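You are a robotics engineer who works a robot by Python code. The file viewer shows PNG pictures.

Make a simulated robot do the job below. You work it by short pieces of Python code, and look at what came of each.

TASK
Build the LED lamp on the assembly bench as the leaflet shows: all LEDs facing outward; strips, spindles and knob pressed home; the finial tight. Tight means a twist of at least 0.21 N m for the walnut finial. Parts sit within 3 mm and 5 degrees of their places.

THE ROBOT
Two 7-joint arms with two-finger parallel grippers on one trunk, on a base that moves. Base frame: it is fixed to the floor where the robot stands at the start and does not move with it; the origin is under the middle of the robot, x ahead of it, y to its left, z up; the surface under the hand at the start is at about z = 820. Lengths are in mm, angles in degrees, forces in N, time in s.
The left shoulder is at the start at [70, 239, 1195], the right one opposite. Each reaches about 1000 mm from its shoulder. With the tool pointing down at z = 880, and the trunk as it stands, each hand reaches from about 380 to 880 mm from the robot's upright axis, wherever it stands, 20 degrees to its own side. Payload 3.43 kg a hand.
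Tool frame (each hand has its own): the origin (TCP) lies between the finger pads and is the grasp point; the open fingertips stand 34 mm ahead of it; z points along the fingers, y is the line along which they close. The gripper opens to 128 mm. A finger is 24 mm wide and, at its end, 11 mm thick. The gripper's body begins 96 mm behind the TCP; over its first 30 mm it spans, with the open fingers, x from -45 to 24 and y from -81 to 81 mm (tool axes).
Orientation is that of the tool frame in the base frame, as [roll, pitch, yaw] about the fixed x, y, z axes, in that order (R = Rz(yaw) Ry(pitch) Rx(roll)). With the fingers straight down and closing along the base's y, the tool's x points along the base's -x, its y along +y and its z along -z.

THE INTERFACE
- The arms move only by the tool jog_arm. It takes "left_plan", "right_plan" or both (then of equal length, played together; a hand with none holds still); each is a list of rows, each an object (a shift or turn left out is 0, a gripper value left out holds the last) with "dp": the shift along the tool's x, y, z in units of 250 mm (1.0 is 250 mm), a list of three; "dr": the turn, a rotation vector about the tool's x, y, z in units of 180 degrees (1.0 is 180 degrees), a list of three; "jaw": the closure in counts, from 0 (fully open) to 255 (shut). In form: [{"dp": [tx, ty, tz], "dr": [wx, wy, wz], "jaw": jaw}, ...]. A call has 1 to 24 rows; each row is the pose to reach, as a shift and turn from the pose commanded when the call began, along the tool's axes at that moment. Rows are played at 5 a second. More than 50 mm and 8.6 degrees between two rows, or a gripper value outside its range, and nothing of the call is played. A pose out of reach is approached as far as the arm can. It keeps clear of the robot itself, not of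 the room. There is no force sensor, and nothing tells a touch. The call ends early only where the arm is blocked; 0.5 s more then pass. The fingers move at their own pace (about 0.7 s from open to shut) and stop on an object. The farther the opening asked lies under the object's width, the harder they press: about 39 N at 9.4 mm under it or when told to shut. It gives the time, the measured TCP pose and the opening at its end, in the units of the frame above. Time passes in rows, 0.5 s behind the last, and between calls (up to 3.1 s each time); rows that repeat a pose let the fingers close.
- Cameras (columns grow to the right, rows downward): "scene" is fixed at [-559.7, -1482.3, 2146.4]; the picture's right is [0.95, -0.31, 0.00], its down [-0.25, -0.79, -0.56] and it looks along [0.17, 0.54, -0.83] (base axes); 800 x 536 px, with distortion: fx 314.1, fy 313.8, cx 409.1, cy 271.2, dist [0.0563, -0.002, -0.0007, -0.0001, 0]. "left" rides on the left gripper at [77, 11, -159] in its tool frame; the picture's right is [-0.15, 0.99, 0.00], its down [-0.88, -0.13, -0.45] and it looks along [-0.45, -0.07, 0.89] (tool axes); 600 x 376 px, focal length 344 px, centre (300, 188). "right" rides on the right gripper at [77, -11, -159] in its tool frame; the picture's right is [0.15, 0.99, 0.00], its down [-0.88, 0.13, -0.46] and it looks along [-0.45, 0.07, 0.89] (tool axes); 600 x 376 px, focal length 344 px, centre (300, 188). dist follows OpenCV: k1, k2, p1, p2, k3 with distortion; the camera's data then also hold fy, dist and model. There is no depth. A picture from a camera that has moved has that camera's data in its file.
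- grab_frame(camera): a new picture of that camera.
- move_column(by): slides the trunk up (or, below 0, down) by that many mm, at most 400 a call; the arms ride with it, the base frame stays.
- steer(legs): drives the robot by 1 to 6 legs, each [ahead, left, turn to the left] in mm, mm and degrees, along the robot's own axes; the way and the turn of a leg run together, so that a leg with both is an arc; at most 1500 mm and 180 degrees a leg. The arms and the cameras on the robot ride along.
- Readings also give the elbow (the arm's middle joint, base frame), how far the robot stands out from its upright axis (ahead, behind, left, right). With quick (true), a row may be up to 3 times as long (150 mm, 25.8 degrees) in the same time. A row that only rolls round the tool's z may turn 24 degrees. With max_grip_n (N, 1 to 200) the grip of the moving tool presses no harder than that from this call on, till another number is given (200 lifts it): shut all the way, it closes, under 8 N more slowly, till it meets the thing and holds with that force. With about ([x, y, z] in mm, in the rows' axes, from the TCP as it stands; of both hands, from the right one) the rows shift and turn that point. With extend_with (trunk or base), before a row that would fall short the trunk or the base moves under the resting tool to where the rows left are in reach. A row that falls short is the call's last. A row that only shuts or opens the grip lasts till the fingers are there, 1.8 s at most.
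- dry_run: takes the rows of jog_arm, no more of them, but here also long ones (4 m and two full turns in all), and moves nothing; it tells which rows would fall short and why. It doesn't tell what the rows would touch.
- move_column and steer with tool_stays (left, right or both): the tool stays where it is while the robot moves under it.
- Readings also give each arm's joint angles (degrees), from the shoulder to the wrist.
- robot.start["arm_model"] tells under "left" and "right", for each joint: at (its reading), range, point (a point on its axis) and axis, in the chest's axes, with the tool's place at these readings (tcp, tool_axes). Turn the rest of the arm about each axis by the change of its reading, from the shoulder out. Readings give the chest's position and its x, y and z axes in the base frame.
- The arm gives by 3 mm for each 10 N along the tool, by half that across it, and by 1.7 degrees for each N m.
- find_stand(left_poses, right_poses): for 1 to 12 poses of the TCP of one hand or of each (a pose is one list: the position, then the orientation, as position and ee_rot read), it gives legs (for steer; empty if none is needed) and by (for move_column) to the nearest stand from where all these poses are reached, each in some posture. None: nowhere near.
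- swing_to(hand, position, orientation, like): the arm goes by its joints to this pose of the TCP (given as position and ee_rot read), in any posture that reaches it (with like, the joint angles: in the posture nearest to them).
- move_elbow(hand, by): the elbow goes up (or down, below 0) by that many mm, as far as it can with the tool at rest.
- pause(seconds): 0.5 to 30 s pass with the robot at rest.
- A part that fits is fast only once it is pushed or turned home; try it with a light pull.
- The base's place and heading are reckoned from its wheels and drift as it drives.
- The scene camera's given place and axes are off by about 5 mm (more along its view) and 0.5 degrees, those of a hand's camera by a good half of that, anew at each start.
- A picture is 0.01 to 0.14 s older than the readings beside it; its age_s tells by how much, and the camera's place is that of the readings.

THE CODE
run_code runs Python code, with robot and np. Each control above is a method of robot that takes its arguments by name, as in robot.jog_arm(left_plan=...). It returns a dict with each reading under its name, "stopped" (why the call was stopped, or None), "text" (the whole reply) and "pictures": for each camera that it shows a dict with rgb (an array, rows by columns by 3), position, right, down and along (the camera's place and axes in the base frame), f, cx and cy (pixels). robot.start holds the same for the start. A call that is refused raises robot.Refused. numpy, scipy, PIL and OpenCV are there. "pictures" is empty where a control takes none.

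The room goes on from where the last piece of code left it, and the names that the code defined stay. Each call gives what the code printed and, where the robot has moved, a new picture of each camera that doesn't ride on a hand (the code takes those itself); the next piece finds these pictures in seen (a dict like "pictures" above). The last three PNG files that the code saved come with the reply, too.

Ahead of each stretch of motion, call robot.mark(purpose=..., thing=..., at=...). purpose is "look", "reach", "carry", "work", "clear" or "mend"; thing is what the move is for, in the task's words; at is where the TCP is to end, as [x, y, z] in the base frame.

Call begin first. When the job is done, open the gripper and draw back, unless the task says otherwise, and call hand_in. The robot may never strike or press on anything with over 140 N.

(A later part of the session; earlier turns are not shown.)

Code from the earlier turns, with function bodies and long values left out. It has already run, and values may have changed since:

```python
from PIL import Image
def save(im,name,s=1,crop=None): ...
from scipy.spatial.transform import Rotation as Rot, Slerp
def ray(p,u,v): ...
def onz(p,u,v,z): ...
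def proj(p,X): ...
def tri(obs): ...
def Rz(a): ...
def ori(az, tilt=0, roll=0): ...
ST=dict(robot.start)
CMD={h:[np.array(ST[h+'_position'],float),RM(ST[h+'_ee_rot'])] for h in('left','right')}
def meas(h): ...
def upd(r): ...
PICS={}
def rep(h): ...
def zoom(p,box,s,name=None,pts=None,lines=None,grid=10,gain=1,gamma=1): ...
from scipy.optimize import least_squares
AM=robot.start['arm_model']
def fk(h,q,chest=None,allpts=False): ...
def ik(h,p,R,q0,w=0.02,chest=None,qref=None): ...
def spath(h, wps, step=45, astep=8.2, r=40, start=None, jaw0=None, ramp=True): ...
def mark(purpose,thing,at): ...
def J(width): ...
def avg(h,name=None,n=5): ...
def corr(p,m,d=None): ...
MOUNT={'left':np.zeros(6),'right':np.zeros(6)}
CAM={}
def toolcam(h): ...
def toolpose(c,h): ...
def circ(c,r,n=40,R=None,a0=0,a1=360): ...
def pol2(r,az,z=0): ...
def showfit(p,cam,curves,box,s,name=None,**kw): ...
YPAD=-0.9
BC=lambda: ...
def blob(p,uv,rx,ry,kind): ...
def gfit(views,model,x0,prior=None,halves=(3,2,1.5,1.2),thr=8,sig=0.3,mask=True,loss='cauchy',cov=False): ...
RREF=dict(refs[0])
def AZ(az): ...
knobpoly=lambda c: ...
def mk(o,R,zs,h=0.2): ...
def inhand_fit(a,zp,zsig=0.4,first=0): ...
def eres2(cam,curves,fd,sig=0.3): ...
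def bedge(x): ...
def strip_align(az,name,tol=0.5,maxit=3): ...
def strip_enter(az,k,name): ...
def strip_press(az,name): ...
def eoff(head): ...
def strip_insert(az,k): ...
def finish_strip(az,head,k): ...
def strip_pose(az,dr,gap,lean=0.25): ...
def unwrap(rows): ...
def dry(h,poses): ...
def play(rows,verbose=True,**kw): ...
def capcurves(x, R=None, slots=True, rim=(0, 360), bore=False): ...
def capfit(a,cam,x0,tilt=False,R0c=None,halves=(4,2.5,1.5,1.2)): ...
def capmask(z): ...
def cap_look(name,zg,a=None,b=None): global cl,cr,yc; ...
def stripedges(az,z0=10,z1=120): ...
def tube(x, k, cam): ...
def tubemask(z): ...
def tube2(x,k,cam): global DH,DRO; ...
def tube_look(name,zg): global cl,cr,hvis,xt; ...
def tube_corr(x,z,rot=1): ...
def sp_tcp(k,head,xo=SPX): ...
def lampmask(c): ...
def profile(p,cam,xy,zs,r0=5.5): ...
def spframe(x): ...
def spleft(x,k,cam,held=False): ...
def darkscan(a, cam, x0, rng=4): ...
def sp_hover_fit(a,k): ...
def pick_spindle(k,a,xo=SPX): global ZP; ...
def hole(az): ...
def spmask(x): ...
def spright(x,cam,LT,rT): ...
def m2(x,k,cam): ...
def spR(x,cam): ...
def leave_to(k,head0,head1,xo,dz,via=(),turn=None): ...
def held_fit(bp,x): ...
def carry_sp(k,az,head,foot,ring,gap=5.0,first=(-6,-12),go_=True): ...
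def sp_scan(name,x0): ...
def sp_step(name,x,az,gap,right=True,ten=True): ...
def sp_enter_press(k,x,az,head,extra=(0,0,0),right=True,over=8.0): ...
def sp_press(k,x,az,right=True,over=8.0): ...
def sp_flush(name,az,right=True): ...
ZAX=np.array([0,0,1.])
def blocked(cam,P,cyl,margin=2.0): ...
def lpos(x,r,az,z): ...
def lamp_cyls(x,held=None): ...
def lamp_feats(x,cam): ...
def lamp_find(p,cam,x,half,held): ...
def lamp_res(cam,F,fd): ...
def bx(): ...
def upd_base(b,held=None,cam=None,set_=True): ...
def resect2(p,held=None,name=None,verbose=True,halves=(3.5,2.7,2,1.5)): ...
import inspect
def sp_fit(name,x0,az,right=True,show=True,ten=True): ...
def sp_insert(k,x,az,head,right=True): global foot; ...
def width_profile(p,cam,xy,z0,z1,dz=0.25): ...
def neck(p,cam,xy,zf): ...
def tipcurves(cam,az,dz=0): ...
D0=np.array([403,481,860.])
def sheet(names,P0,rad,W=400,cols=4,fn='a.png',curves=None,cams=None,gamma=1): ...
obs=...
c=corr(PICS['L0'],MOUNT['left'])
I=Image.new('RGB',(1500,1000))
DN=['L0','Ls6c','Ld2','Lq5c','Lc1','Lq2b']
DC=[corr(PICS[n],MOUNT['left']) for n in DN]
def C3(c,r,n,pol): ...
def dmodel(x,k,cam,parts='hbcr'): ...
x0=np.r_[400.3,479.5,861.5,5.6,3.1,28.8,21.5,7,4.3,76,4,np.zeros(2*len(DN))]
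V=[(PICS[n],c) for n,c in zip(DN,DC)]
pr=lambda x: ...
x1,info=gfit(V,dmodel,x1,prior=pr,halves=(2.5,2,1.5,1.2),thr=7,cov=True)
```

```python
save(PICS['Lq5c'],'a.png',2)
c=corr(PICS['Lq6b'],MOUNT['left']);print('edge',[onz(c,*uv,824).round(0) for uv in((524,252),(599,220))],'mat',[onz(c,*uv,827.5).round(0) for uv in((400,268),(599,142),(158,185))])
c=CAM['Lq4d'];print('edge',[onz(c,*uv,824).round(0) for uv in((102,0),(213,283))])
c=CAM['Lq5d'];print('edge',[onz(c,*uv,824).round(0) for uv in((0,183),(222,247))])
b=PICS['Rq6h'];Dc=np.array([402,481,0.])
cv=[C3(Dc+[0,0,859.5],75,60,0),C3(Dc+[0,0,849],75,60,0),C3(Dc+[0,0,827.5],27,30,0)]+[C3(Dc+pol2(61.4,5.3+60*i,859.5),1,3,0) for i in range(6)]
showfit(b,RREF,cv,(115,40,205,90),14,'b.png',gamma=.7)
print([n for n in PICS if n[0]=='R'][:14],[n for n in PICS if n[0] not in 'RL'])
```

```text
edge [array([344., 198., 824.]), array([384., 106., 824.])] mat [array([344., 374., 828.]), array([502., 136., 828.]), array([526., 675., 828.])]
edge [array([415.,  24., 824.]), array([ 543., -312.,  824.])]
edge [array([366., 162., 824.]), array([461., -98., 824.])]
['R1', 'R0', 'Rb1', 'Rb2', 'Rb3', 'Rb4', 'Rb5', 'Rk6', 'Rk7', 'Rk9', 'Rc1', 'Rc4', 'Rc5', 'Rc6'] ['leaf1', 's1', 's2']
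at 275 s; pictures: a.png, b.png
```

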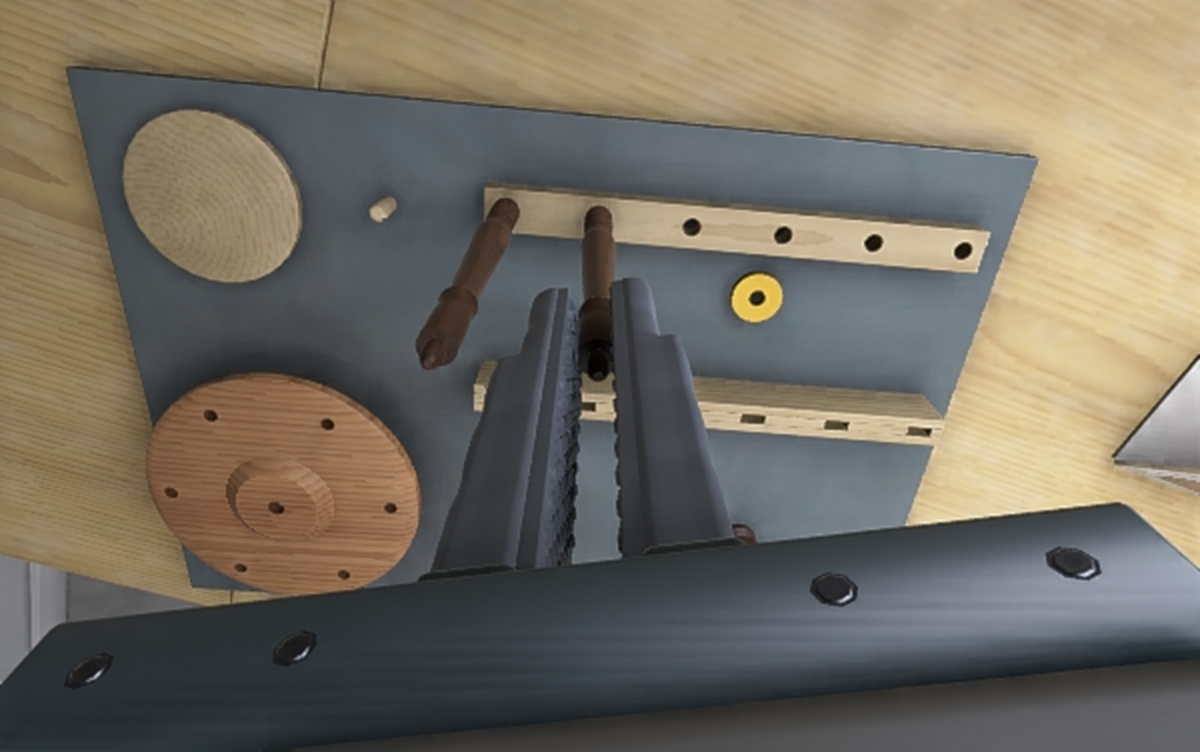

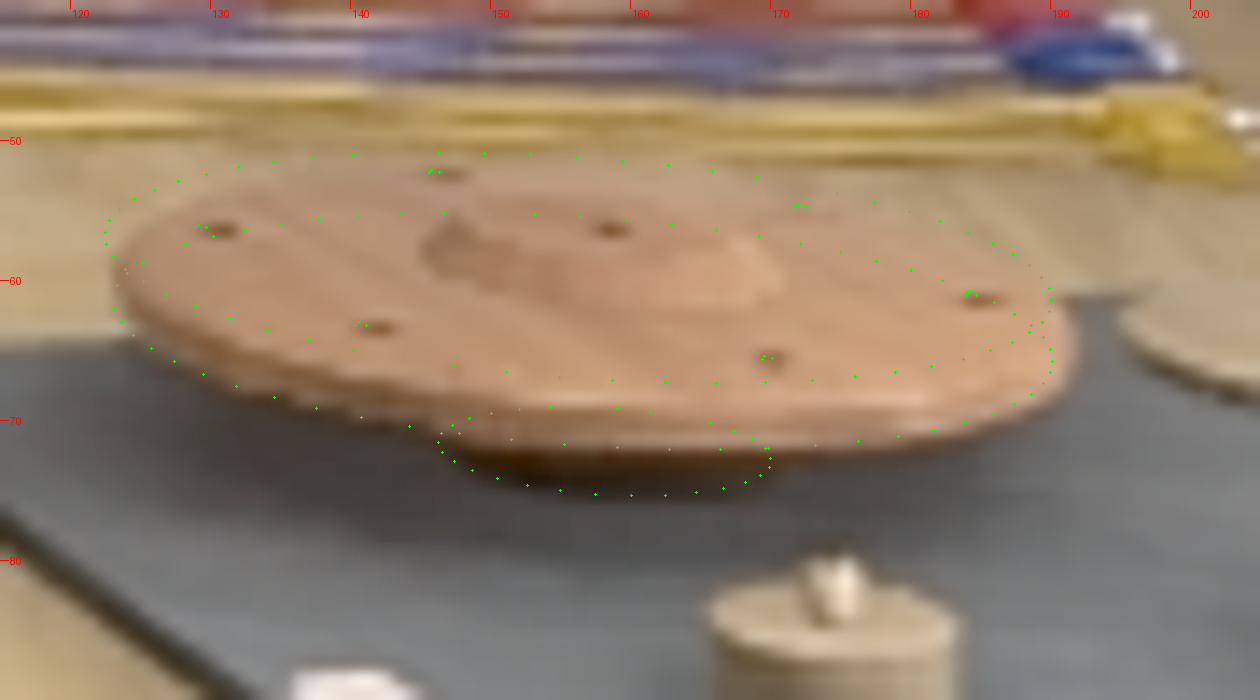

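```python
def oriH(head,side=1,pitch=0.):
    h,p=np.radians(head),np.radians(pitch);z=np.array([np.cos(h)*np.cos(p),np.sin(h)*np.cos(p),-np.sin(p)]);x=side*np.array([-np.sin(h),np.cos(h),0]);return np.c_[x,np.cross(z,x),z]
def pose6(p,R): return [float(v) for v in p]+[float(v) for v in Rot.from_matrix(R).as_euler('xyz',degrees=True)]
print({k:ST[k] for k in ['trunk travel left (down, up)','robot x, y, heading','stands out','chest position','left_elbow','right_elbow']})
for j in robot.start['arm_model']['left']['joints'] if 'joints' in robot.start['arm_model']['left'] else [robot.start['arm_model']['left']]: print(j)
Dc=np.array([402,481,854.])
for side in(1,-1):
    for hd in(35.3,25):
        R=oriH(hd,side,5);p=Dc-R[:,2]*89
        print(side,hd,robot.find_stand(left_poses=[pose6(p,R),pose6(p-R[:,2]*35,R),pose6(p+[0,0,60],R)])['text'])
    for hd in(-41,19):
        R=oriH(hd,side,0);p=np.array([638.4,-97,1015])-R[:,2]*89
        print('lamp',side,hd,robot.find_stand(left_poses=[pose6(p,R),pose6(p+[0,0,55],R),pose6(p-R[:,2]*35,R)])['text'])
```

```text
{'trunk travel left (down, up)': [-679.0, 261.0], 'robot x, y, heading': [-0.9, 3.0, 0.0], 'stands out': [802.0, 299.0, 304.0, 687.0], 'chest position': [2.7, -3.4, 1199.3], 'left_elbow': [489.2, 155.6, 1244.3], 'right_elbow': [246.9, -606.4, 1062.0]}
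{'at': [-9.05, 116.21, 22.48, 113.17, 118.37, -90.24, 30.61], 'range': [[-66.0, 170.0], [-23.0, 147.0], [-147.0, 147.0], [2.0, 144.0], [-164.0, 164.0], [-115.0, 115.0], [-172.0, 172.0]], 'point': [[65.7, 161.1, 0.9], [65.7, 237.3, 1.0], [74.4, 352.5, 57.3], [126.3, 615.8, 195.1], [233.5, 585.8, 211.7], [430.6, 469.4, 213.6], [430.9, 469.6, 158.6]], 'axis': [[0.0, -1.0, -0.0018], [0.9881, 0.0003, -0.1537], [-0.0679, -0.8964, -0.4381], [0.2504, 0.4097, -0.8772], [-0.8611, 0.5083, -0.0084], [-0.5083, -0.8612, -0.0057], [-0.0066, -0.0027, 1.0]], 'slides': [False, False, False, False, False, False, False], 'tcp': [432.1, 470.0, -22.4], 'tool_axes': [[-1.0, -0.0011, -0.0066], [-0.0011, 1.0, 0.0027], [0.0066, 0.0027, -1.0]]}
1 35.3 legs: []
by: 100.0
1 25 legs: []
by: 100.0
lamp 1 -41 legs: []
by: 0.0
lamp 1 19 legs: []
by: 100.0
-1 35.3 legs: []
by: 100.0
-1 25 legs: []
by: 100.0
lamp -1 -41 legs: []
by: 0.0
lamp -1 19 legs: [[-150.0, -75.0, 0.0]]
by: 0.0
at 275 s; pictures: scene
```

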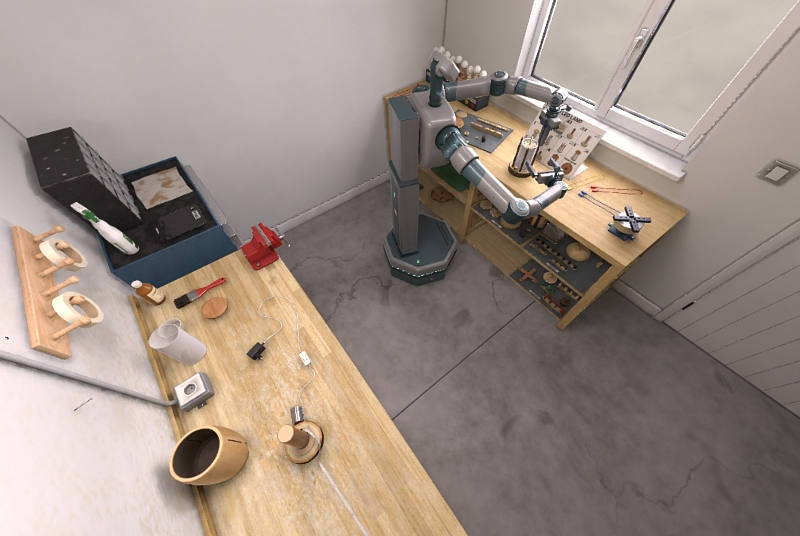

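```python
p,R_=toolpose(CAM['Lq2d'],'left')
def fline(y,zs,x=11): return np.array([p+R_@[x,y,z] for z in zs])
w=10.6/2
lines=[proj(RREF,fline(YPAD+s*(w+t),(34,-40))) for s in(-1,1) for t in(0,11,20)]
pts=np.vstack([proj(RREF,fline(YPAD+s*(w+11),np.arange(34,-41,-10))) for s in(-1,1)])
zoom(PICS['Rq2d'],(305,0,410,115),8,'a.png',pts=pts,lines=lines)
a=PICS['Lq5d'];T=toolcam('left');out=[]
def onx(u,v,x):
    o,d=ray(T,u,v);return o+d*(x-o[0])/d[0]
zoom(a,(205,130,380,300),6,'b.png')
for uv in [(323,141),(329,167),(338,168),(346,190),(349,215),(357,240),(365,270),(268,147),(260,177),(250,180),(243,205),(230,240),(218,283),(306,140),(284,145)]: print(uv,onx(*uv,10.5).round(1))
```

```text
(323, 141) [10.5 15.4 31.4]
(329, 167) [10.5 16.  -6.4]
(338, 168) [10.5 20.  -9. ]
(346, 190) [ 10.5  21.  -31.9]
(349, 215) [ 10.5  19.8 -51.3]
(357, 240) [ 10.5  20.4 -66.8]
(365, 270) [ 10.5  20.5 -81.4]
(268, 147) [ 10.5 -17.2  34.6]
(260, 177) [ 10.5 -17.7  -7. ]
(250, 180) [ 10.5 -22.4  -8.9]
(243, 205) [ 10.5 -22.3 -33.1]
(230, 240) [ 10.5 -23.3 -57.7]
(218, 283) [ 10.5 -23.  -79.6]
(306, 140) [10.5  5.6 37.4]
(284, 145) [10.5 -7.6 34.1]
at 275 s; pictures: a.png, b.png
```

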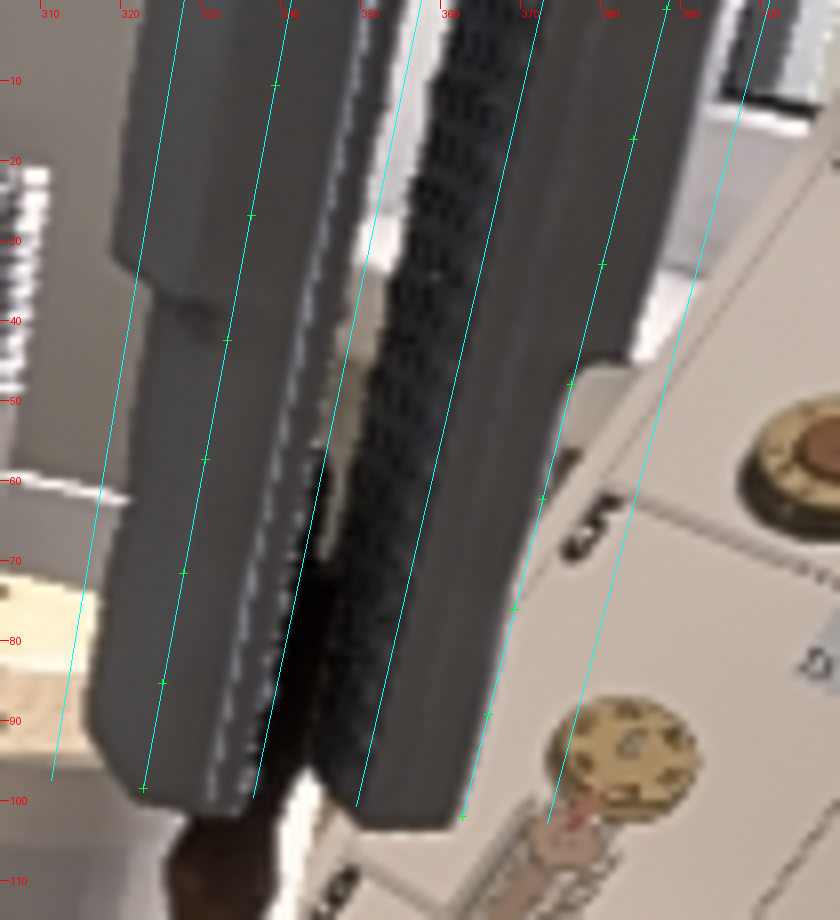

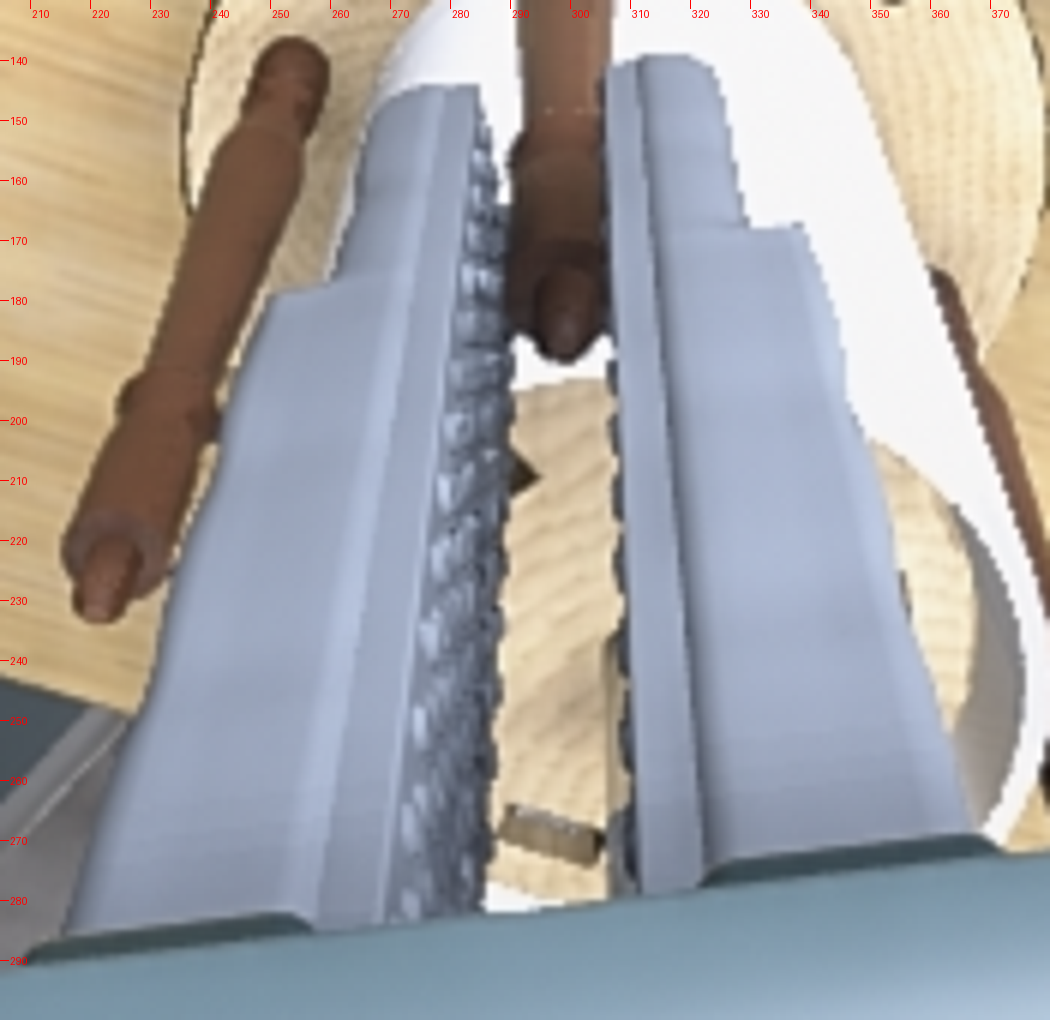

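```python
rng=np.random.default_rng(0);RG=np.array(AM['left']['range'])
def postures(h,p,R,dz=0,n=60,dxy=(0,0)):
    ch=np.array(ST['chest position'])+[dxy[0],dxy[1],dz];rg=np.array(AM[h]['range']);out=[]
    for i in range(n):
        q,e=ik(h,p,R,rng.uniform(rg[:,0],rg[:,1]),w=1e-4,chest=ch)
        if e<0.5:
            _,_,pts=fk(h,q,ch,True);out.append((np.minimum(q-rg[:,0],rg[:,1]-q).min(),q,pts[3]))
    return sorted(out,key=lambda t:-t[0])
for dz in(0,100):
  for side in(1,-1):
    R=oriH(35.3,side,3);p=Dc-R[:,2]*89;o=postures('left',p,R,dz,40);print('pick dz',dz,'side',side,len(o))
    for m,q,e in o[:12:2]: print('  ',round(m),q.round(0),e.round(0))
for side in(1,-1):
    R=oriH(-41,side,0);p=np.array([638.4,-97,1015])-R[:,2]*89;o=postures('left',p,R,0,40);print('place side',side,len(o))
    for m,q,e in o[:16:2]: print('  ',round(m),q.round(0),e.round(0))
print('bench far corner',onz(RREF,80,21,824))
```

```text
pick dz 0 side 1 13
   5 [-37. -15.  24. 139. 150.  14. 123.] [-162.  136.  851.]
   5 [-42.  -0.  12. 139. -62. -29. -20.] [-197.  241.  863.]
   4 [  -5.   63.  -70.  139.  -68. -111.   16.] [ 61. 604. 982.]
   0 [   2.   64.  -78.  139.  -66. -115.   18.] [ 83. 606. 987.]
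   0 [ 170.  118.  117.  139.  -68. -109.   15.] [ 44. 600. 978.]
   0 [ -33.  -23.   32.  139.   15.  -13. -104.] [-127.   84.  849.]
pick dz 0 side -1 23
   5 [-38. -14.  23. 139. 143.  15. -50.] [-167.  147.  852.]
   5 [-44.  20.  -2. 139. 109.  52.  -5.] [-189.  382.  890.]
   5 [-23.  58. -46. 139. 110.  99.  11.] [ -9. 584. 964.]
   5 [-42.  -2.  13. 139. -61. -27. 158.] [-195.  231.  861.]
   5 [-38. -15.  24. 139. -32. -15. 125.] [-163.  139.  851.]
   0 [   2.   64.  -78.  139.  -66. -115. -162.] [ 83. 606. 987.]
pick dz 100 side 1 22
   19 [-20.  52. -52. 121. -72. -96.  23.] [  -8.  556. 1027.]
   11 [ -10.   55.  -65.  121.  -69. -104.   25.] [  35.  571. 1036.]
   10 [ -34.   39.  -28.  121.  102.   77. -162.] [ -99.  496. 1004.]
   7 [ -36.  -16.   24.  121.   59.    7. -146.] [-151.  132.  945.]
   7 [  -4.   57.  -73.  121.  -67. -108.   27.] [  60.  576. 1040.]
   5 [ -42.   11.    1.  121.   91.   41. -167.] [-187.  316.  965.]
pick dz 100 side -1 30
   23 [-42.  13.  -1. 121.  92.  44.  13.] [-184.  334.  968.]
   17 [-39.  -6.  15. 121.  82.  20.  15.] [-179.  202.  950.]
   12 [ -12.   55.  -63.  121.  -69. -103. -155.] [  29.  569. 1034.]
   11 [ 159.  129.  130.  121.  -72.  -95. -158.] [ -13.  554. 1026.]
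   7 [  -4.   57.  -73.  121.  -67. -108. -153.] [  58.  575. 1040.]
   7 [ -36.  -16.   25.  121. -121.   -7. -146.] [-150.  131.  945.]
place side 1 24
   14 [   8.   -6.  -18.  130.   28.  -54. -111.] [157. 184. 783.]
   14 [ 21.  18. -41. 130.   6. -43. -67.] [241. 350. 825.]
   14 [ 33.  28. -56. 130.  -9. -43. -41.] [296. 412. 882.]
   14 [ 50.  34. -77. 130. -22. -49. -15.] [357. 449. 966.]
   13 [   6.  -10.  -15.  130.   31.  -56. -117.] [147. 153. 786.]
   10 [   9.   -2.  -21.  130. -154.   51.   75.] [167. 212. 783.]
   7 [  11.    2.  -24.  130. -157.   49.   81.] [178. 240. 785.]
   0 [ 41.  32. -66. 130. 164.  45. 152.] [326. 434. 921.]
place side -1 20
   14 [  71.   34. -103.  130.  148.   59.    9.] [ 418.  448. 1073.]
   14 [ 10.   1. -24. 130.  24. -50.  80.] [175. 233. 784.]
   14 [  90.   27. -126.  130.  -36.  -71. -151.] [ 463.  404. 1179.]
   14 [ 26.  23. -48. 130.  -1. -42. 125.] [265. 381. 848.]
   14 [ 37.  30. -62. 130. -13. -44. 147.] [314. 426. 904.]
   14 [ 43.  32. -69. 130. -18. -46. 156.] [335. 439. 933.]
   10 [  80.   31. -114.  130.  -34.  -64. -162.] [ 442.  432. 1125.]
   0 [   4.  -23.   -5.  130. -145.   65. -132.] [129.  65. 810.]
bench far corner [  46.3 1028.9  824. ]
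at 275 s; pictures: none, as the robot has not moved
```

```python
NB=np.array([0.937,0.350,0]);DXY=np.array([402,481,0.])
def pinch_pose(az,hd,pitch=3,rt=57,z=854):
    R=oriH(hd,1,pitch);tip=DXY+pol2(rt,az,z);return tip-R[:,2]*34+[0,0,-10*np.sin(np.radians(pitch))],R
def edge_clear(p,R):
    V=np.array([p+R@[x,y,z] for x in(-45,24) for y in(-81,81) for z in(-96,-126)]);return 398-(V@NB).max()
for az,hd in((215.3,35),(210,20),(210,10),(207,2),(160,10),(160,2),(158,-5)):
    p,R=pinch_pose(az,hd);print('az',az,'head',hd,p.round(0),'edge clearance',edge_clear(p,R).round(0))
    for dz in(0,100):
        ch=np.array(ST['chest position'])+[0,0,dz];res=[]
        for j1 in(-35,-20,-5,10):
            rg=RG.copy();f=lambda q:np.r_[fk('left',q,ch)[0]-p,5*np.degrees(Rot.from_matrix(fk('left',q,ch)[1]@R.T).as_rotvec()),(q[0]-j1)]
            s=least_squares(f,[j1,52,-52,121,-72,-90,23]);q=s.x;res.append((round(np.minimum(q-RG[:,0],RG[:,1]-q).min()),q.round(0).astype(int).tolist(),fk('left',q,ch,True)[2][3].round(0).astype(int).tolist()))
        print('   dz',dz,res[1],res[2])
```

```text
az 215.3 head 35 [328. 429. 855.] edge clearance 18.0
   dz 0 (6, [-20, 59, -51, 138, -70, -102, 13], [5, 589, 968]) (4, [-5, 63, -70, 138, -68, -111, 16], [60, 603, 981])
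   dz 100 (19, [-20, 52, -52, 121, -72, -96, 23], [-10, 555, 1026]) (8, [-5, 56, -72, 121, -67, -107, 27], [56, 574, 1039])
az 210 head 20 [321. 441. 855.] edge clearance 35.0
   dz 0 (8, [-20, 73, -60, 136, -75, -95, 28], [31, 635, 1052]) (8, [-5, 74, -78, 136, -74, -100, 30], [62, 639, 1056])
   dz 100 (25, [-20, 62, -59, 119, -78, -89, 35], [8, 601, 1086]) (18, [-5, 65, -79, 119, -74, -97, 37], [57, 609, 1092])
az 210 head 10 [319. 447. 855.] edge clearance 28.0
   dz 0 (11, [-20, 80, -64, 133, -80, -89, 37], [45, 650, 1097]) (11, [-5, 80, -81, 133, -79, -92, 38], [65, 651, 1099])
   dz 100 (28, [-20, 68, -62, 116, -83, -83, 43], [19, 620, 1120]) (25, [-5, 70, -81, 116, -80, -90, 44], [58, 625, 1123])
az 207 head 2 [317. 454. 855.] edge clearance 21.0
   dz 0 (15, [-20, 84, -66, 129, -85, -85, 45], [56, 658, 1130]) (15, [-5, 85, -82, 129, -85, -87, 45], [67, 658, 1131])
   dz 100 (31, [-20, 72, -63, 113, -89, -79, 50], [27, 632, 1144]) (30, [-5, 73, -82, 113, -86, -85, 50], [60, 635, 1147])
az 160 head 10 [315. 495. 855.] edge clearance 15.0
   dz 0 (15, [-20, 85, -66, 129, -79, -91, 47], [58, 659, 1136]) (15, [-5, 86, -82, 129, -79, -92, 47], [67, 659, 1136])
   dz 100 (31, [-20, 72, -63, 112, -83, -84, 51], [28, 634, 1149]) (25, [-5, 74, -82, 112, -80, -90, 52], [60, 637, 1151])
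az 160 head 2 [315. 499. 855.] edge clearance 8.0
   dz 0 (19, [-20, 89, -68, 125, -86, -87, 54], [66, 662, 1159]) (19, [-5, 89, -83, 125, -86, -87, 54], [69, 662, 1159])
   dz 100 (34, [-20, 75, -64, 109, -89, -81, 57], [35, 641, 1167]) (30, [-5, 76, -82, 109, -87, -85, 58], [61, 643, 1169])
az 158 head -5 [315. 505. 855.] edge clearance -2.0
   dz 0 (23, [-20, 91, -68, 121, -92, -84, 61], [72, 663, 1177]) (23, [-5, 91, -83, 121, -92, -83, 61], [70, 663, 1177])
   dz 100 (37, [-20, 77, -64, 105, -96, -78, 64], [40, 646, 1181]) (33, [-5, 78, -82, 105, -93, -82, 64], [62, 647, 1183])
at 275 s; pictures: none, as the robot has not moved
```

```python
ch=np.array(ST['chest position'])+[0,0,100]
PP,RP=pinch_pose(217,15,2,55);print(PP,edge_clear(PP,RP))
def place_pose(gap,z=1015):
    dy=AZ(gap)-215.3;R=Rz(dy)@oriH(15,1,0);return BC()*[1,1,0]+pol2(55,217+dy,z)-R[:,2]*34,R
def track(q,poses,ch,n=8,h='left'):
    p0,R0_=fk(h,q,ch);rg=np.array(AM[h]['range'])
    for p,R in poses:
        rv=Rot.from_matrix(R0_.T@R).as_rotvec();worst=99;emax=0
        for k in range(1,n+1):
            q,e=ik(h,p0+(np.array(p)-p0)*k/n,R0_@Rot.from_rotvec(rv*k/n).as_matrix(),q,chest=ch);worst=min(worst,np.minimum(q-rg[:,0],rg[:,1]-q).min());emax=max(emax,e)
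        pts=fk(h,q,ch,True)[2];print(np.round(p),q.round(0),'elbow',pts[3].round(0),'wrist',pts[5].round(0),'margin',round(worst),'err',round(emax,1));p0,R0_=np.array(p,float),R
    return q
q=ik('left',PP,RP,np.array([-15,64,-66,118,-78,-88,38.]),chest=ch)[0]
for gap in(199,139):
    pl,Rl=place_pose(gap);print('gap',gap)
    track(q,[(PP,RP),(PP+[0,0,60],RP),(PP+[90,-20,170],RP),(pl+[0,0,50],Rl),(pl,Rl),(pl-Rl[:,2]*40,Rl)],ch)
print('way there')
q0=np.array(ST['left_joint angles']);p0,R0_=CMD['left']
track(q0,[(p0+[0,0,107],R0_),((560,200,1130),ori(-120)),((420,420,1050),oriH(0,1,50)),(PP+[-45,-12,60],oriH(15,1,10)),(PP-RP[:,2]*35,RP),(PP,RP)],ch,12)
```

```text
[325.3 439.1 854.8] 29.96742037438281
gap 199
[325. 439. 855.] [-15.  65. -66. 117. -80. -88.  39.] elbow [  28.  611. 1098.] wrist [ 97. 378. 863.] margin 27 err 0.0
[325. 439. 915.] [-16.  71. -65. 128. -78. -91.  34.] elbow [  35.  631. 1139.] wrist [ 97. 378. 923.] margin 16 err 0.0
[ 415.  419. 1025.] [ -5.  76. -57. 143. -61. -86.  20.] elbow [  75.  644. 1174.] wrist [ 187.  358. 1033.] margin 1 err 0.0
[ 554. -116. 1065.] [ 27.  -2. -71. 112. -58. -84. -30.] elbow [270. 193. 924.] wrist [ 318. -110. 1065.] margin 0 err 9.3
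[ 554. -116. 1015.] [ 24.   0. -73. 107. -61. -81. -23.] elbow [255. 206. 915.] wrist [ 318. -110. 1015.] margin 22 err 0.0
[ 514. -115. 1015.] [ 21.   0. -75. 111. -64. -83. -24.] elbow [233. 207. 905.] wrist [ 278. -109. 1015.] margin 23 err 0.0
gap 139
[325. 439. 855.] [-15.  65. -66. 117. -80. -88.  39.] elbow [  28.  611. 1098.] wrist [ 97. 378. 863.] margin 27 err 0.0
[325. 439. 915.] [-16.  71. -65. 128. -78. -91.  34.] elbow [  35.  631. 1139.] wrist [ 97. 378. 923.] margin 16 err 0.0
[ 415.  419. 1025.] [ -5.  76. -57. 143. -61. -86.  20.] elbow [  75.  644. 1174.] wrist [ 187.  358. 1033.] margin 1 err 0.0
[ 580.  -33. 1065.] [ 49.  40. -77. 116. -31. -11.  -2.] elbow [ 338.  486. 1080.] wrist [ 467.  174. 1065.] margin 0 err 0.0
[ 580.  -33. 1015.] [ 40.  38. -70. 111. -36.  -5.  -4.] elbow [ 308.  472. 1034.] wrist [ 467.  174. 1015.] margin 29 err 0.0
[ 561.    2. 1015.] [ 36.  42. -67. 114. -37.  -2.  -4.] elbow [ 277.  500. 1036.] wrist [ 448.  209. 1015.] margin 30 err 0.0
way there
[ 701. -109. 1125.] [  96.   -7.  -91.   50.   96.  -92. -124.] elbow [ 488.  153. 1344.] wrist [ 701. -110. 1361.] margin 16 err 0.0
[ 560  200 1130] [100.  42. -93. 110.  98. -90. -52.] elbow [ 402.  499. 1359.] wrist [ 560.  200. 1366.] margin 22 err 0.0
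[ 420  420 1050] [ 74.  98. -92. 144.  44. -53. -29.] elbow [  42.  663. 1309.] wrist [ 287.  443. 1230.] margin 0 err 24.5
[280. 427. 915.] [  39.   68. -140.  134.  -71. -115.   39.] elbow [ 161.  625. 1148.] wrist [ 56. 367. 956.] margin 0 err 46.9
[291. 430. 856.] [  26.   63. -124.  118.  -73. -115.   43.] elbow [ 148.  602. 1094.] wrist [ 64. 369. 864.] margin 0 err 0.0
[325. 439. 855.] [  29.   64. -122.  117.  -70. -111.   45.] elbow [ 156.  607. 1105.] wrist [ 97. 378. 863.] margin 0 err 0.0
at 275 s; pictures: none, as the robot has not moved
```

```python
def lowest(p,R,pts):
    V=[p+R@[x,y,z] for x in(-45,24) for y in(-81,81) for z in(-96,-126)]+[p+R@[0,0,34]]+[p+R@[x,11+y,z] for x in(60,105) for y in(-50,50) for z in(-140,-185)]
    V=np.array(V);o=V[V@NB>385];return round(o[:,2].min()) if len(o) else None
HV=PP-RP[:,2]*45+[0,0,40]
for like in([-15,65,-66,117,-80,-88,39.],[-15,65,-66,117,100,88,-141.]):
    qt,e=ik('left',HV,RP,np.array(like),chest=ch);print('target',qt.round(0),e)
    for t in np.linspace(0,1,11):
        q=q0+(qt-q0)*t;p,R,pts=fk('left',q,ch,True);print('  ',p.round(0),'z axis',R[:,2].round(1),'elbow',pts[3].round(0),'lowest over bench',lowest(p,R,pts))
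```

```text
target [-20.  68. -68. 125. -84. -94.  35.] 0.0012913602796044662
   [ 697. -112. 1128.] z axis [ 0.  0. -1.] elbow [ 488.  152. 1347.] lowest over bench 1094
   [ 718.  -25. 1014.] z axis [ 0.1  0.1 -1. ] elbow [ 496.  208. 1262.] lowest over bench 980
   [715.  62. 907.] z axis [ 0.1  0.3 -1. ] elbow [ 479.  265. 1178.] lowest over bench 875
   [688. 148. 817.] z axis [ 0.2  0.4 -0.9] elbow [ 440.  321. 1103.] lowest over bench 786
   [641. 229. 749.] z axis [ 0.3  0.5 -0.8] elbow [ 382.  375. 1043.] lowest over bench 721
   [582. 303. 708.] z axis [ 0.4  0.6 -0.7] elbow [ 310.  427. 1003.] lowest over bench 684
   [515. 365. 697.] z axis [ 0.5  0.6 -0.6] elbow [234. 476. 986.] lowest over bench 678
   [448. 411. 715.] z axis [ 0.6  0.6 -0.4] elbow [159. 521. 994.] lowest over bench 677
   [385. 438. 759.] z axis [ 0.8  0.6 -0.3] elbow [  94.  560. 1022.] lowest over bench 698
   [330. 443. 821.] z axis [ 0.9  0.4 -0.2] elbow [  45.  594. 1068.] lowest over bench 816
   [282. 427. 896.] z axis [ 1.   0.3 -0. ] elbow [  16.  622. 1123.] lowest over bench 895
target [ -20.   68.  -68.  125.   96.   94. -145.] 0.0012889317835163428
   [ 697. -112. 1128.] z axis [ 0.  0. -1.] elbow [ 488.  152. 1347.] lowest over bench 1094
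   [ 700. -129. 1022.] z axis [-0.  -0.3 -1. ] elbow [ 496.  208. 1262.] lowest over bench 990
   [ 686. -135.  939.] z axis [ 0.  -0.6 -0.8] elbow [ 479.  265. 1178.] lowest over bench 911
   [ 664. -122.  878.] z axis [ 0.1 -0.8 -0.6] elbow [ 440.  321. 1103.] lowest over bench 856
   [636. -86. 834.] z axis [ 0.3 -0.8 -0.5] elbow [ 382.  375. 1043.] lowest over bench 804
   [600. -26. 805.] z axis [ 0.5 -0.8 -0.3] elbow [ 310.  428. 1003.] lowest over bench 754
   [555.  55. 789.] z axis [ 0.7 -0.7 -0.2] elbow [233. 476. 987.] lowest over bench 726
   [498. 149. 788.] z axis [ 0.9 -0.5 -0.1] elbow [159. 521. 994.] lowest over bench 718
   [430. 248. 805.] z axis [ 1.  -0.2 -0.1] elbow [  94.  560. 1022.] lowest over bench 731
   [356. 343. 841.] z axis [ 1.   0.  -0.1] elbow [  45.  594. 1068.] lowest over bench 839
   [282. 427. 896.] z axis [ 1.   0.3 -0. ] elbow [  16.  622. 1123.] lowest over bench 895
at 275 s; pictures: none, as the robot has not moved
```

```python
p0,R=CMD['left'];p1=p0+[0,0,7.0];mark('clear','spindle 6',p1+[0,0,100])
play({'left':[(p0+[0,0,4],R,255),(p1,R,255),(p1,R,J(21))]})
z0=np.array(ST['chest position']);m0={h:meas(h)[0] for h in('left','right')}
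r=robot.move_column(by=100);upd(r);print(r['stopped'],np.array(ST['chest position'])-z0,{h:(meas(h)[0]-m0[h]).round(1) for h in m0})
for h in m0: CMD[h][0]=CMD[h][0]+[0,0,100];rep(h)
b=avg('right','Rt0',4);a=avg('left','Lt0',4);save(b,'b.png',2);save(a,'a.png',2)
```

```text
left t 276.5 pos [ 701.4 -109.4 1024.5] err [ 0.5  0.1 -0.1] rot err [0.2, 0.2, -0.0] grip 20.7 q [96.4, -6.4, -91.1, 51.4, 96.0, -92.6, -122.2]
None [ 1.2 -1.  99.7] {'left': array([ 0.6, -1.6, 99.3]), 'right': array([ 1.1,  0.6, 98.7])}
left t 278.4 pos [ 702.  -111.  1123.8] err [ 1.1 -1.5 -0.8] rot err [0.3, 0.3, -0.0] grip 20.7 q [97.0, -6.4, -92.6, 51.5, 97.5, -91.8, -122.2]
right t 278.4 pos [ 611.7 -274.7 1093.5] err [-0.2 -1.2 -0.9] rot err [0.43, 0.11, 0.09] grip 128.1 q [47.7, 62.5, -57.4, 90.1, -20.1, 56.7, -94.1]
at 278 s; pictures: scene, b.png, a.png
```

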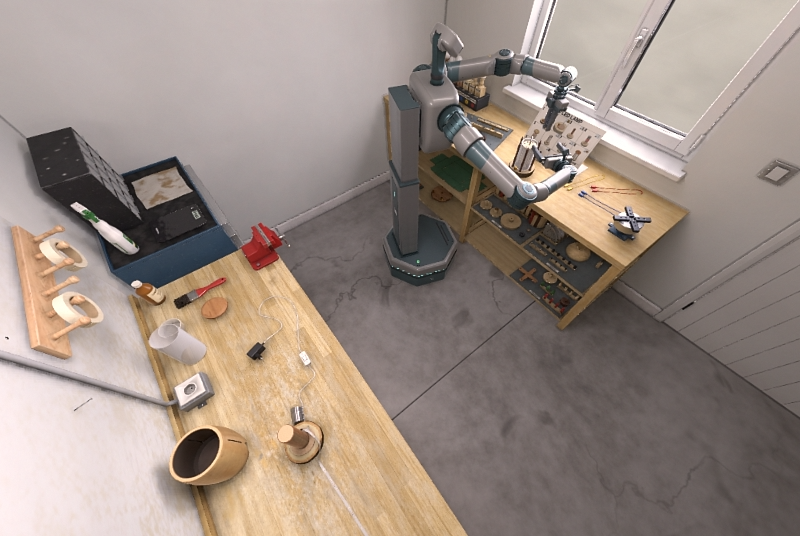

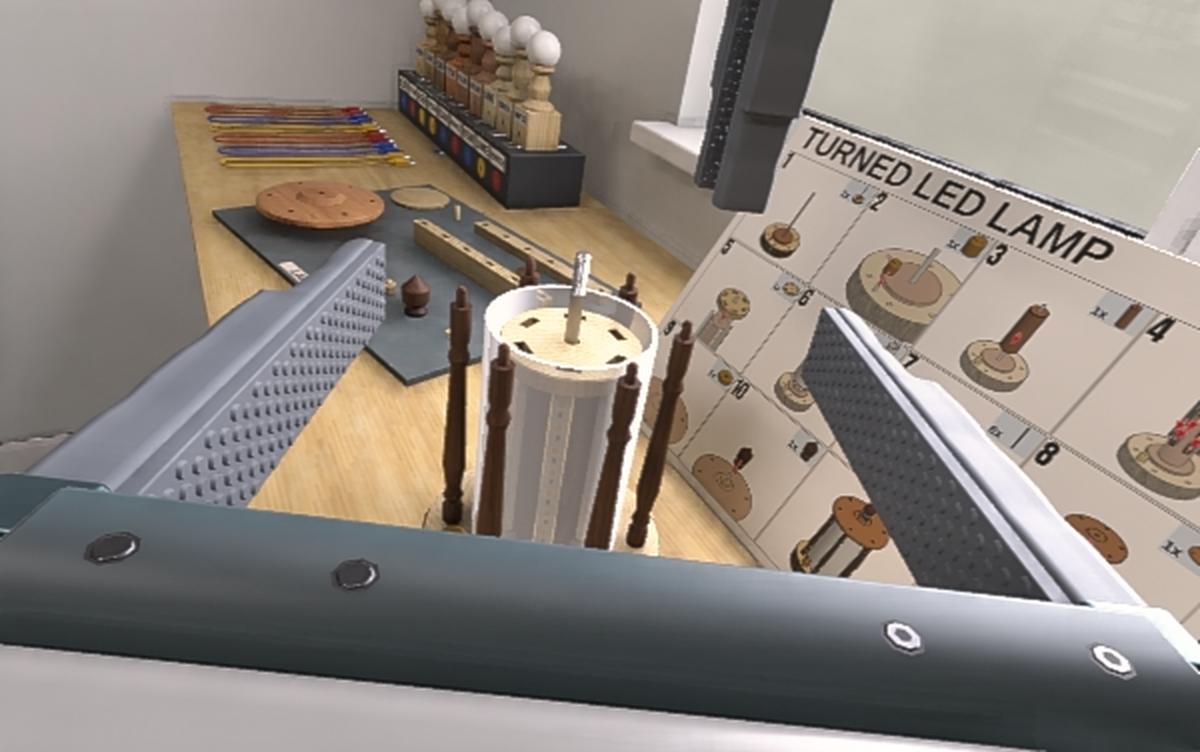

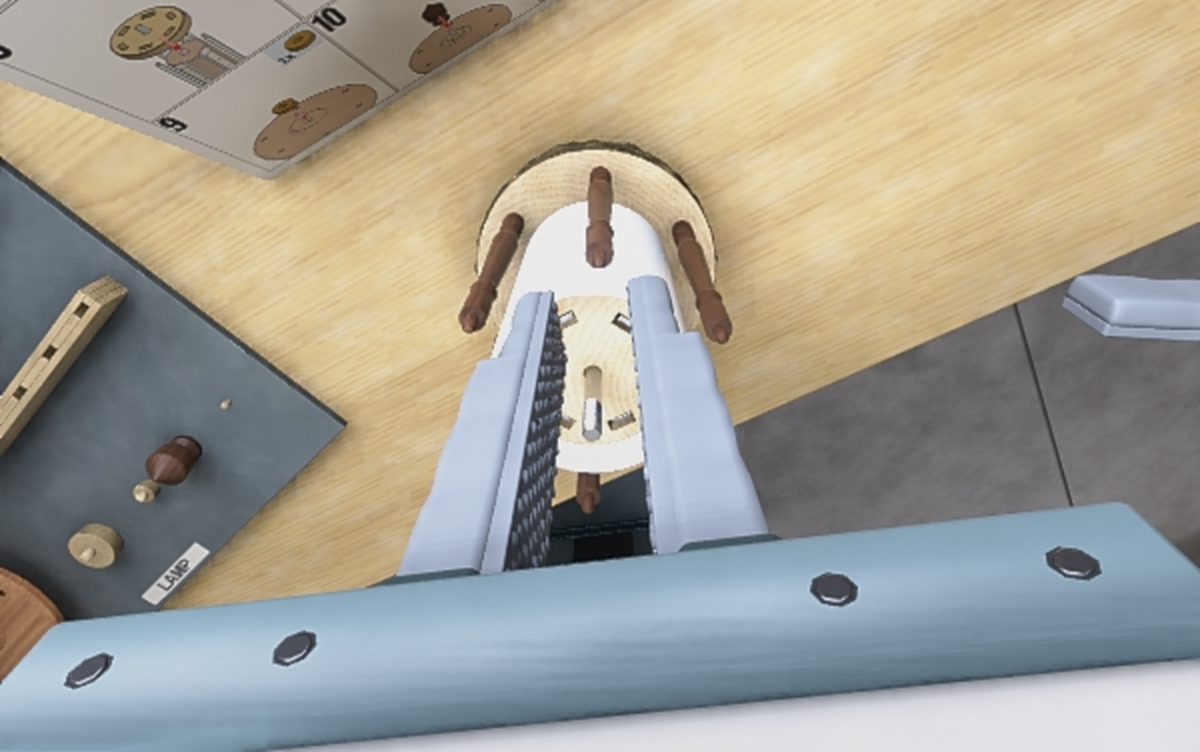

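```python
ch=np.array(ST['chest position']);q0=np.array(ST['left_joint angles']);p0,R0_=CMD['left']
def viaW(W,R): return (np.array(W,float)+R[:,2]*236,R)
Rmid=R0_@Rot.from_rotvec(Rot.from_matrix(R0_.T@RP).as_rotvec()*0.4).as_matrix()
Rmid2=R0_@Rot.from_rotvec(Rot.from_matrix(R0_.T@RP).as_rotvec()*0.8).as_matrix()
way=[viaW((520,230,1290),Rmid),viaW((350,390,1110),Rmid2),viaW((190,410,985),RP),(HV,RP)]
for p,R in way: print(p.round(0),R[:,2].round(2),lowest(p,R,None))
q=track(q0,way+[(PP,RP)],ch,12)
pl,Rl=place_pose(199)
back=[(PP+[0,0,70],RP),(PP+[130,-20,100],RP),((545,200,1000),Rl),(pl+[-10,110,50],Rl),(pl+[0,0,50],Rl),(pl,Rl),(pl-Rl[:,2]*40,Rl)]
q=track(q,back,ch,10)
print(dry('left',way+[(PP,RP)]))
print(dry('left',way+[(PP,RP)]+back))
```

```text
[ 659.  178. 1107.] [ 0.6 -0.2 -0.8] 1080
[ 577.  393. 1045.] [ 1.   0.  -0.3] 985
[418. 471. 977.] [ 1.   0.3 -0. ] 899
[282. 427. 896.] [ 1.   0.3 -0. ] 895
[ 659.  178. 1107.] [ 90.  49. -91. 120.  57. -65. -68.] elbow [ 378.  537. 1298.] wrist [ 520.  230. 1290.] margin 23 err 0.0
[ 577.  393. 1045.] [ 52.  78. -86. 134. -22. -58.  -2.] elbow [ 167.  648. 1231.] wrist [ 350.  390. 1110.] margin 9 err 0.0
[418. 471. 977.] [ 28.  81. -98. 132. -63. -90.  37.] elbow [ 116.  652. 1209.] wrist [190. 410. 985.] margin 8 err 0.0
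[282. 427. 896.] [  12.   69. -108.  125.  -80. -109.   37.] elbow [ 100.  623. 1120.] wrist [ 54. 366. 905.] margin 6 err 0.0
[325. 439. 855.] [  15.   66. -105.  117.  -74. -104.   42.] elbow [ 117.  614. 1104.] wrist [ 97. 378. 863.] margin 7 err 0.0
[325. 439. 925.] [  17.   73. -105.  129.  -75. -103.   36.] elbow [ 109.  636. 1152.] wrist [ 97. 378. 933.] margin 11 err 0.0
[455. 419. 955.] [ 30.  71. -97. 130. -59. -92.  29.] elbow [ 155.  629. 1152.] wrist [227. 358. 963.] margin 13 err 0.0
[ 545  200 1000] [ 42.  49. -94. 131. -52. -86.   8.] elbow [ 275.  535. 1070.] wrist [ 309.  206. 1000.] margin 11 err 0.0
[ 544.   -6. 1065.] [  46.   17.  -90.  127.  -46. -103.  -14.] elbow [ 372.  326. 1006.] wrist [ 308.   -0. 1065.] margin 12 err 0.0
[ 554. -116. 1065.] [  46.    2.  -90.  113.  -45. -103.  -15.] elbow [ 382.  216. 1003.] wrist [ 318. -110. 1065.] margin 11 err 0.0
[ 554. -116. 1015.] [  43.    3.  -92.  108.  -48. -100.   -9.] elbow [366. 223. 986.] wrist [ 318. -110. 1015.] margin 12 err 0.0
[ 514. -115. 1015.] [  41.    2.  -95.  111.  -51. -105.  -11.] elbow [352. 218. 975.] wrist [ 278. -109. 1015.] margin 10 err 0.0
every row is in reach
every row is in reach
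at 278 s; pictures: scene
```

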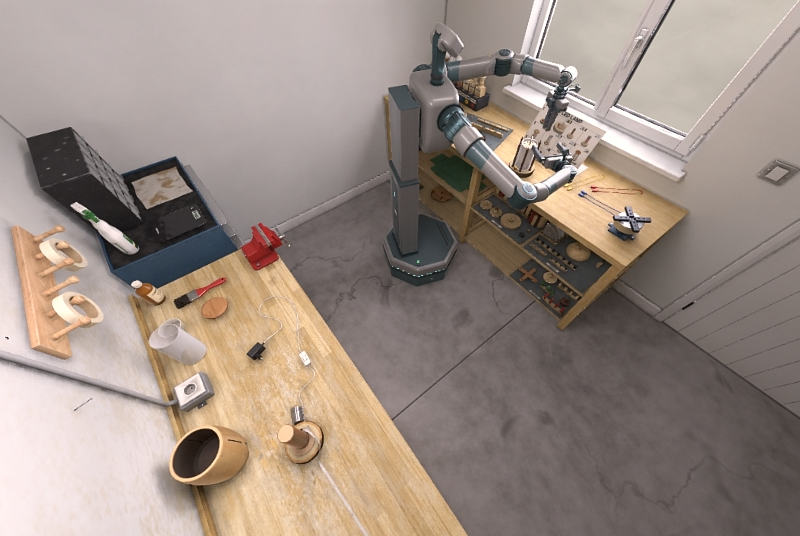

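```python
way[2]=(way[2][0]+[0,0,12],RP)
rows=spath('left',[(way[0][0],way[0][1],None,45),(way[1][0],way[1][1],None,45),(way[2][0],RP,J(19),40),(HV,RP,J(19),30)],r=60)
print(len(rows),[lowest(p,R,None) for p,R,_ in rows])
mark('reach','top disc',PP);play({'left':rows});print(ST['left_elbow'],ST['chest position'])
a=avg('left','Lt1',5);b=avg('right','Rt1',4);save(a,'a.png',2);save(b,'b.png',2)
```

```text
24 [1089, 1087, 1085, 1083, 1082, 1081, 1077, 1072, 1065, 1052, 1030, 1010, 990, 972, 955, 939, 923, 905, 890, 875, 935, 919, 902, 895]
left t 284.4 pos [282.2 428.2 895.6] err [ 0.4  0.7 -0.8] rot err [0.03, -0.1, -0.0] grip 19.2 q [7.3, 69.0, -102.0, 125.9, -80.6, -107.1, 35.7]
[88.2, 627.6, 1119.7] [2.9, -0.8, 1299.1]
at 284 s; pictures: scene, a.png, b.png
```

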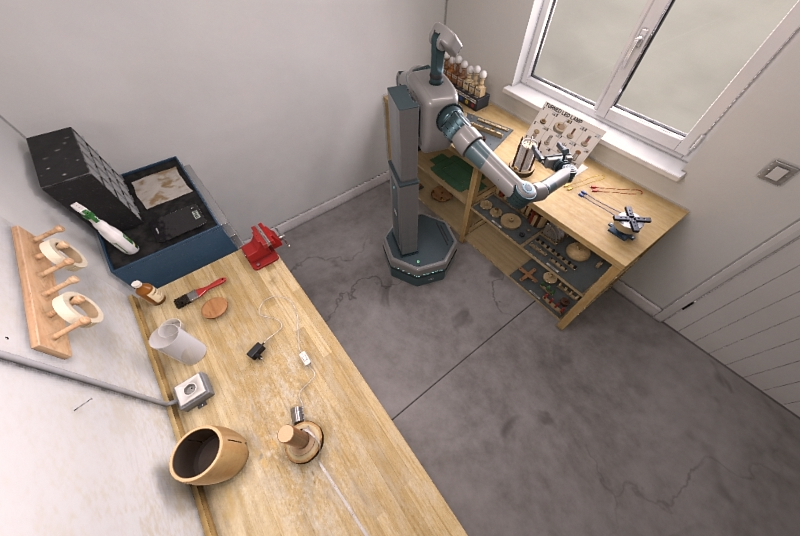

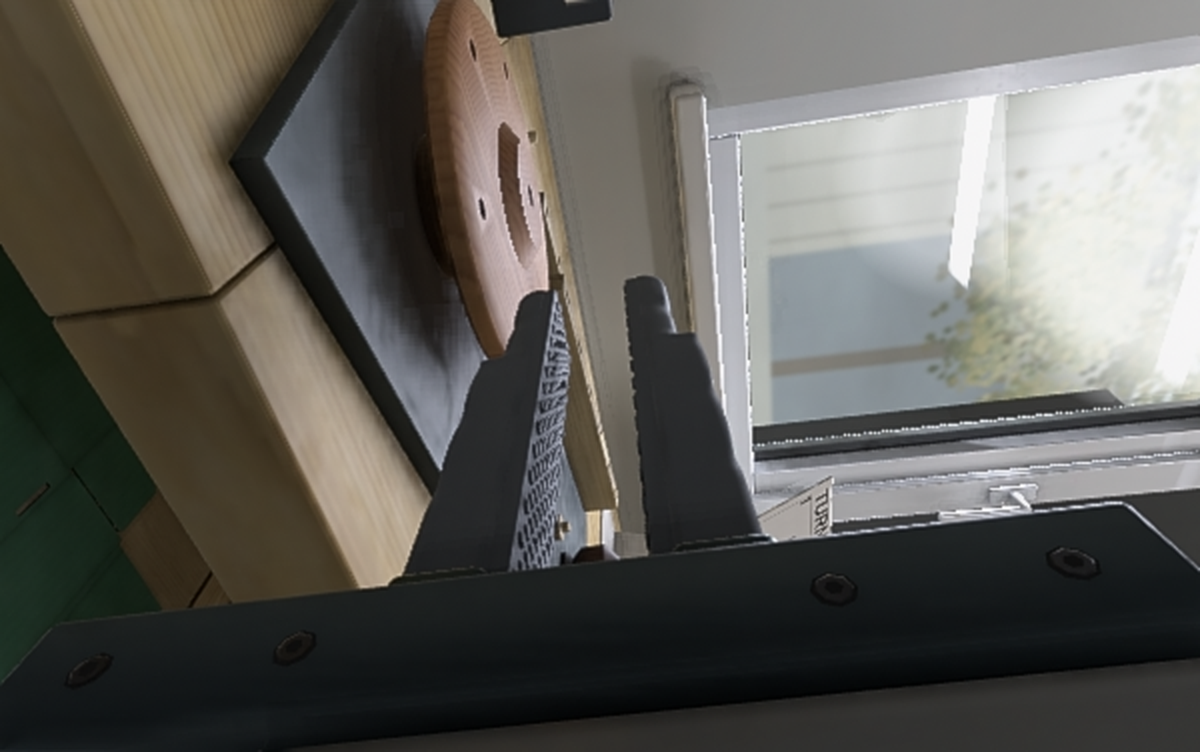

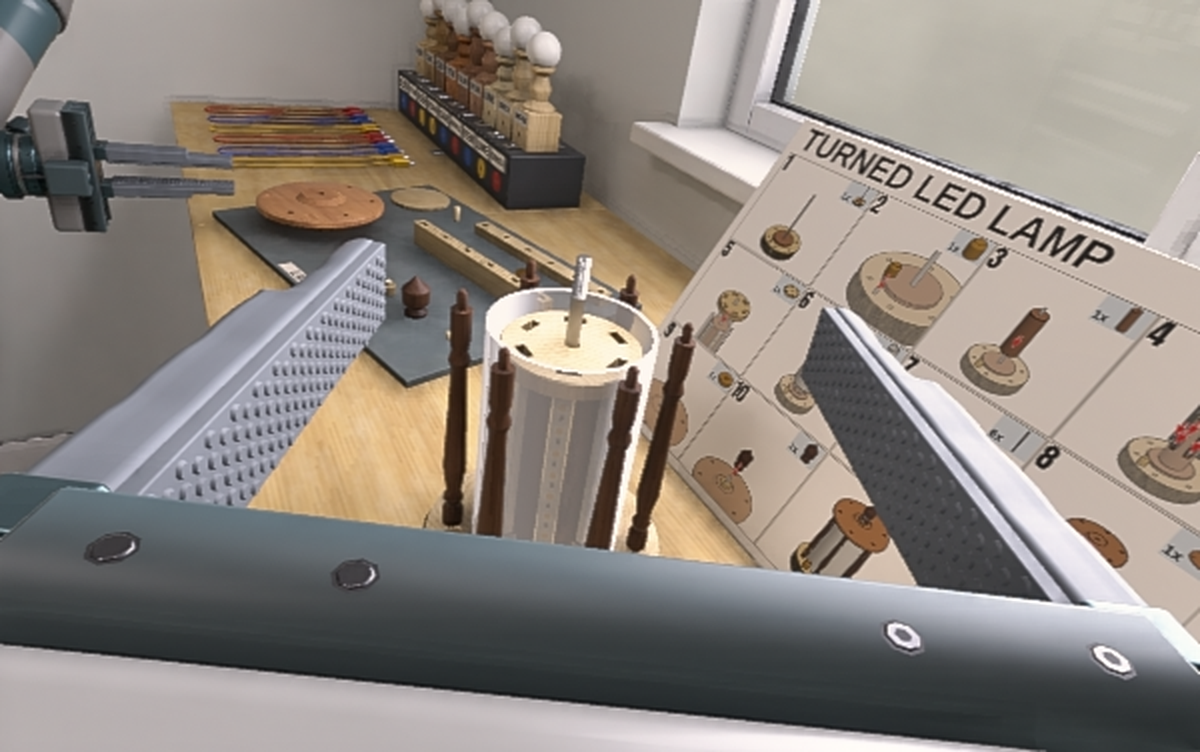

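```python
c=corr(a,MOUNT['left']);Dz=859.0
cv=[C3(DXY+pol2(61.43,5.25+60*i,Dz),3.5,10,1) for i in range(6)]+[C3(DXY+[0,0,Dz],30.1,48,0),C3(DXY+[0,0,Dz+6.8],22.2,48,0),C3(DXY+[0,0,Dz+6.8],4.4,10,0),C3(DXY+[0,0,Dz-4.5],76.8,120,0),C3(DXY+[0,0,Dz-11],74,120,0)]
box=(190,0,300,200);I1=zoom(a,box,7,gamma=.7).rotate(90,expand=True);I2=showfit(a,c,cv,box,7,gamma=.7).rotate(90,expand=True)
I=Image.new('RGB',(1400,1540));I.paste(I1,(0,0));I.paste(I2,(0,770));I.save('a.png')
```

```text
at 284 s; pictures: a.png
```

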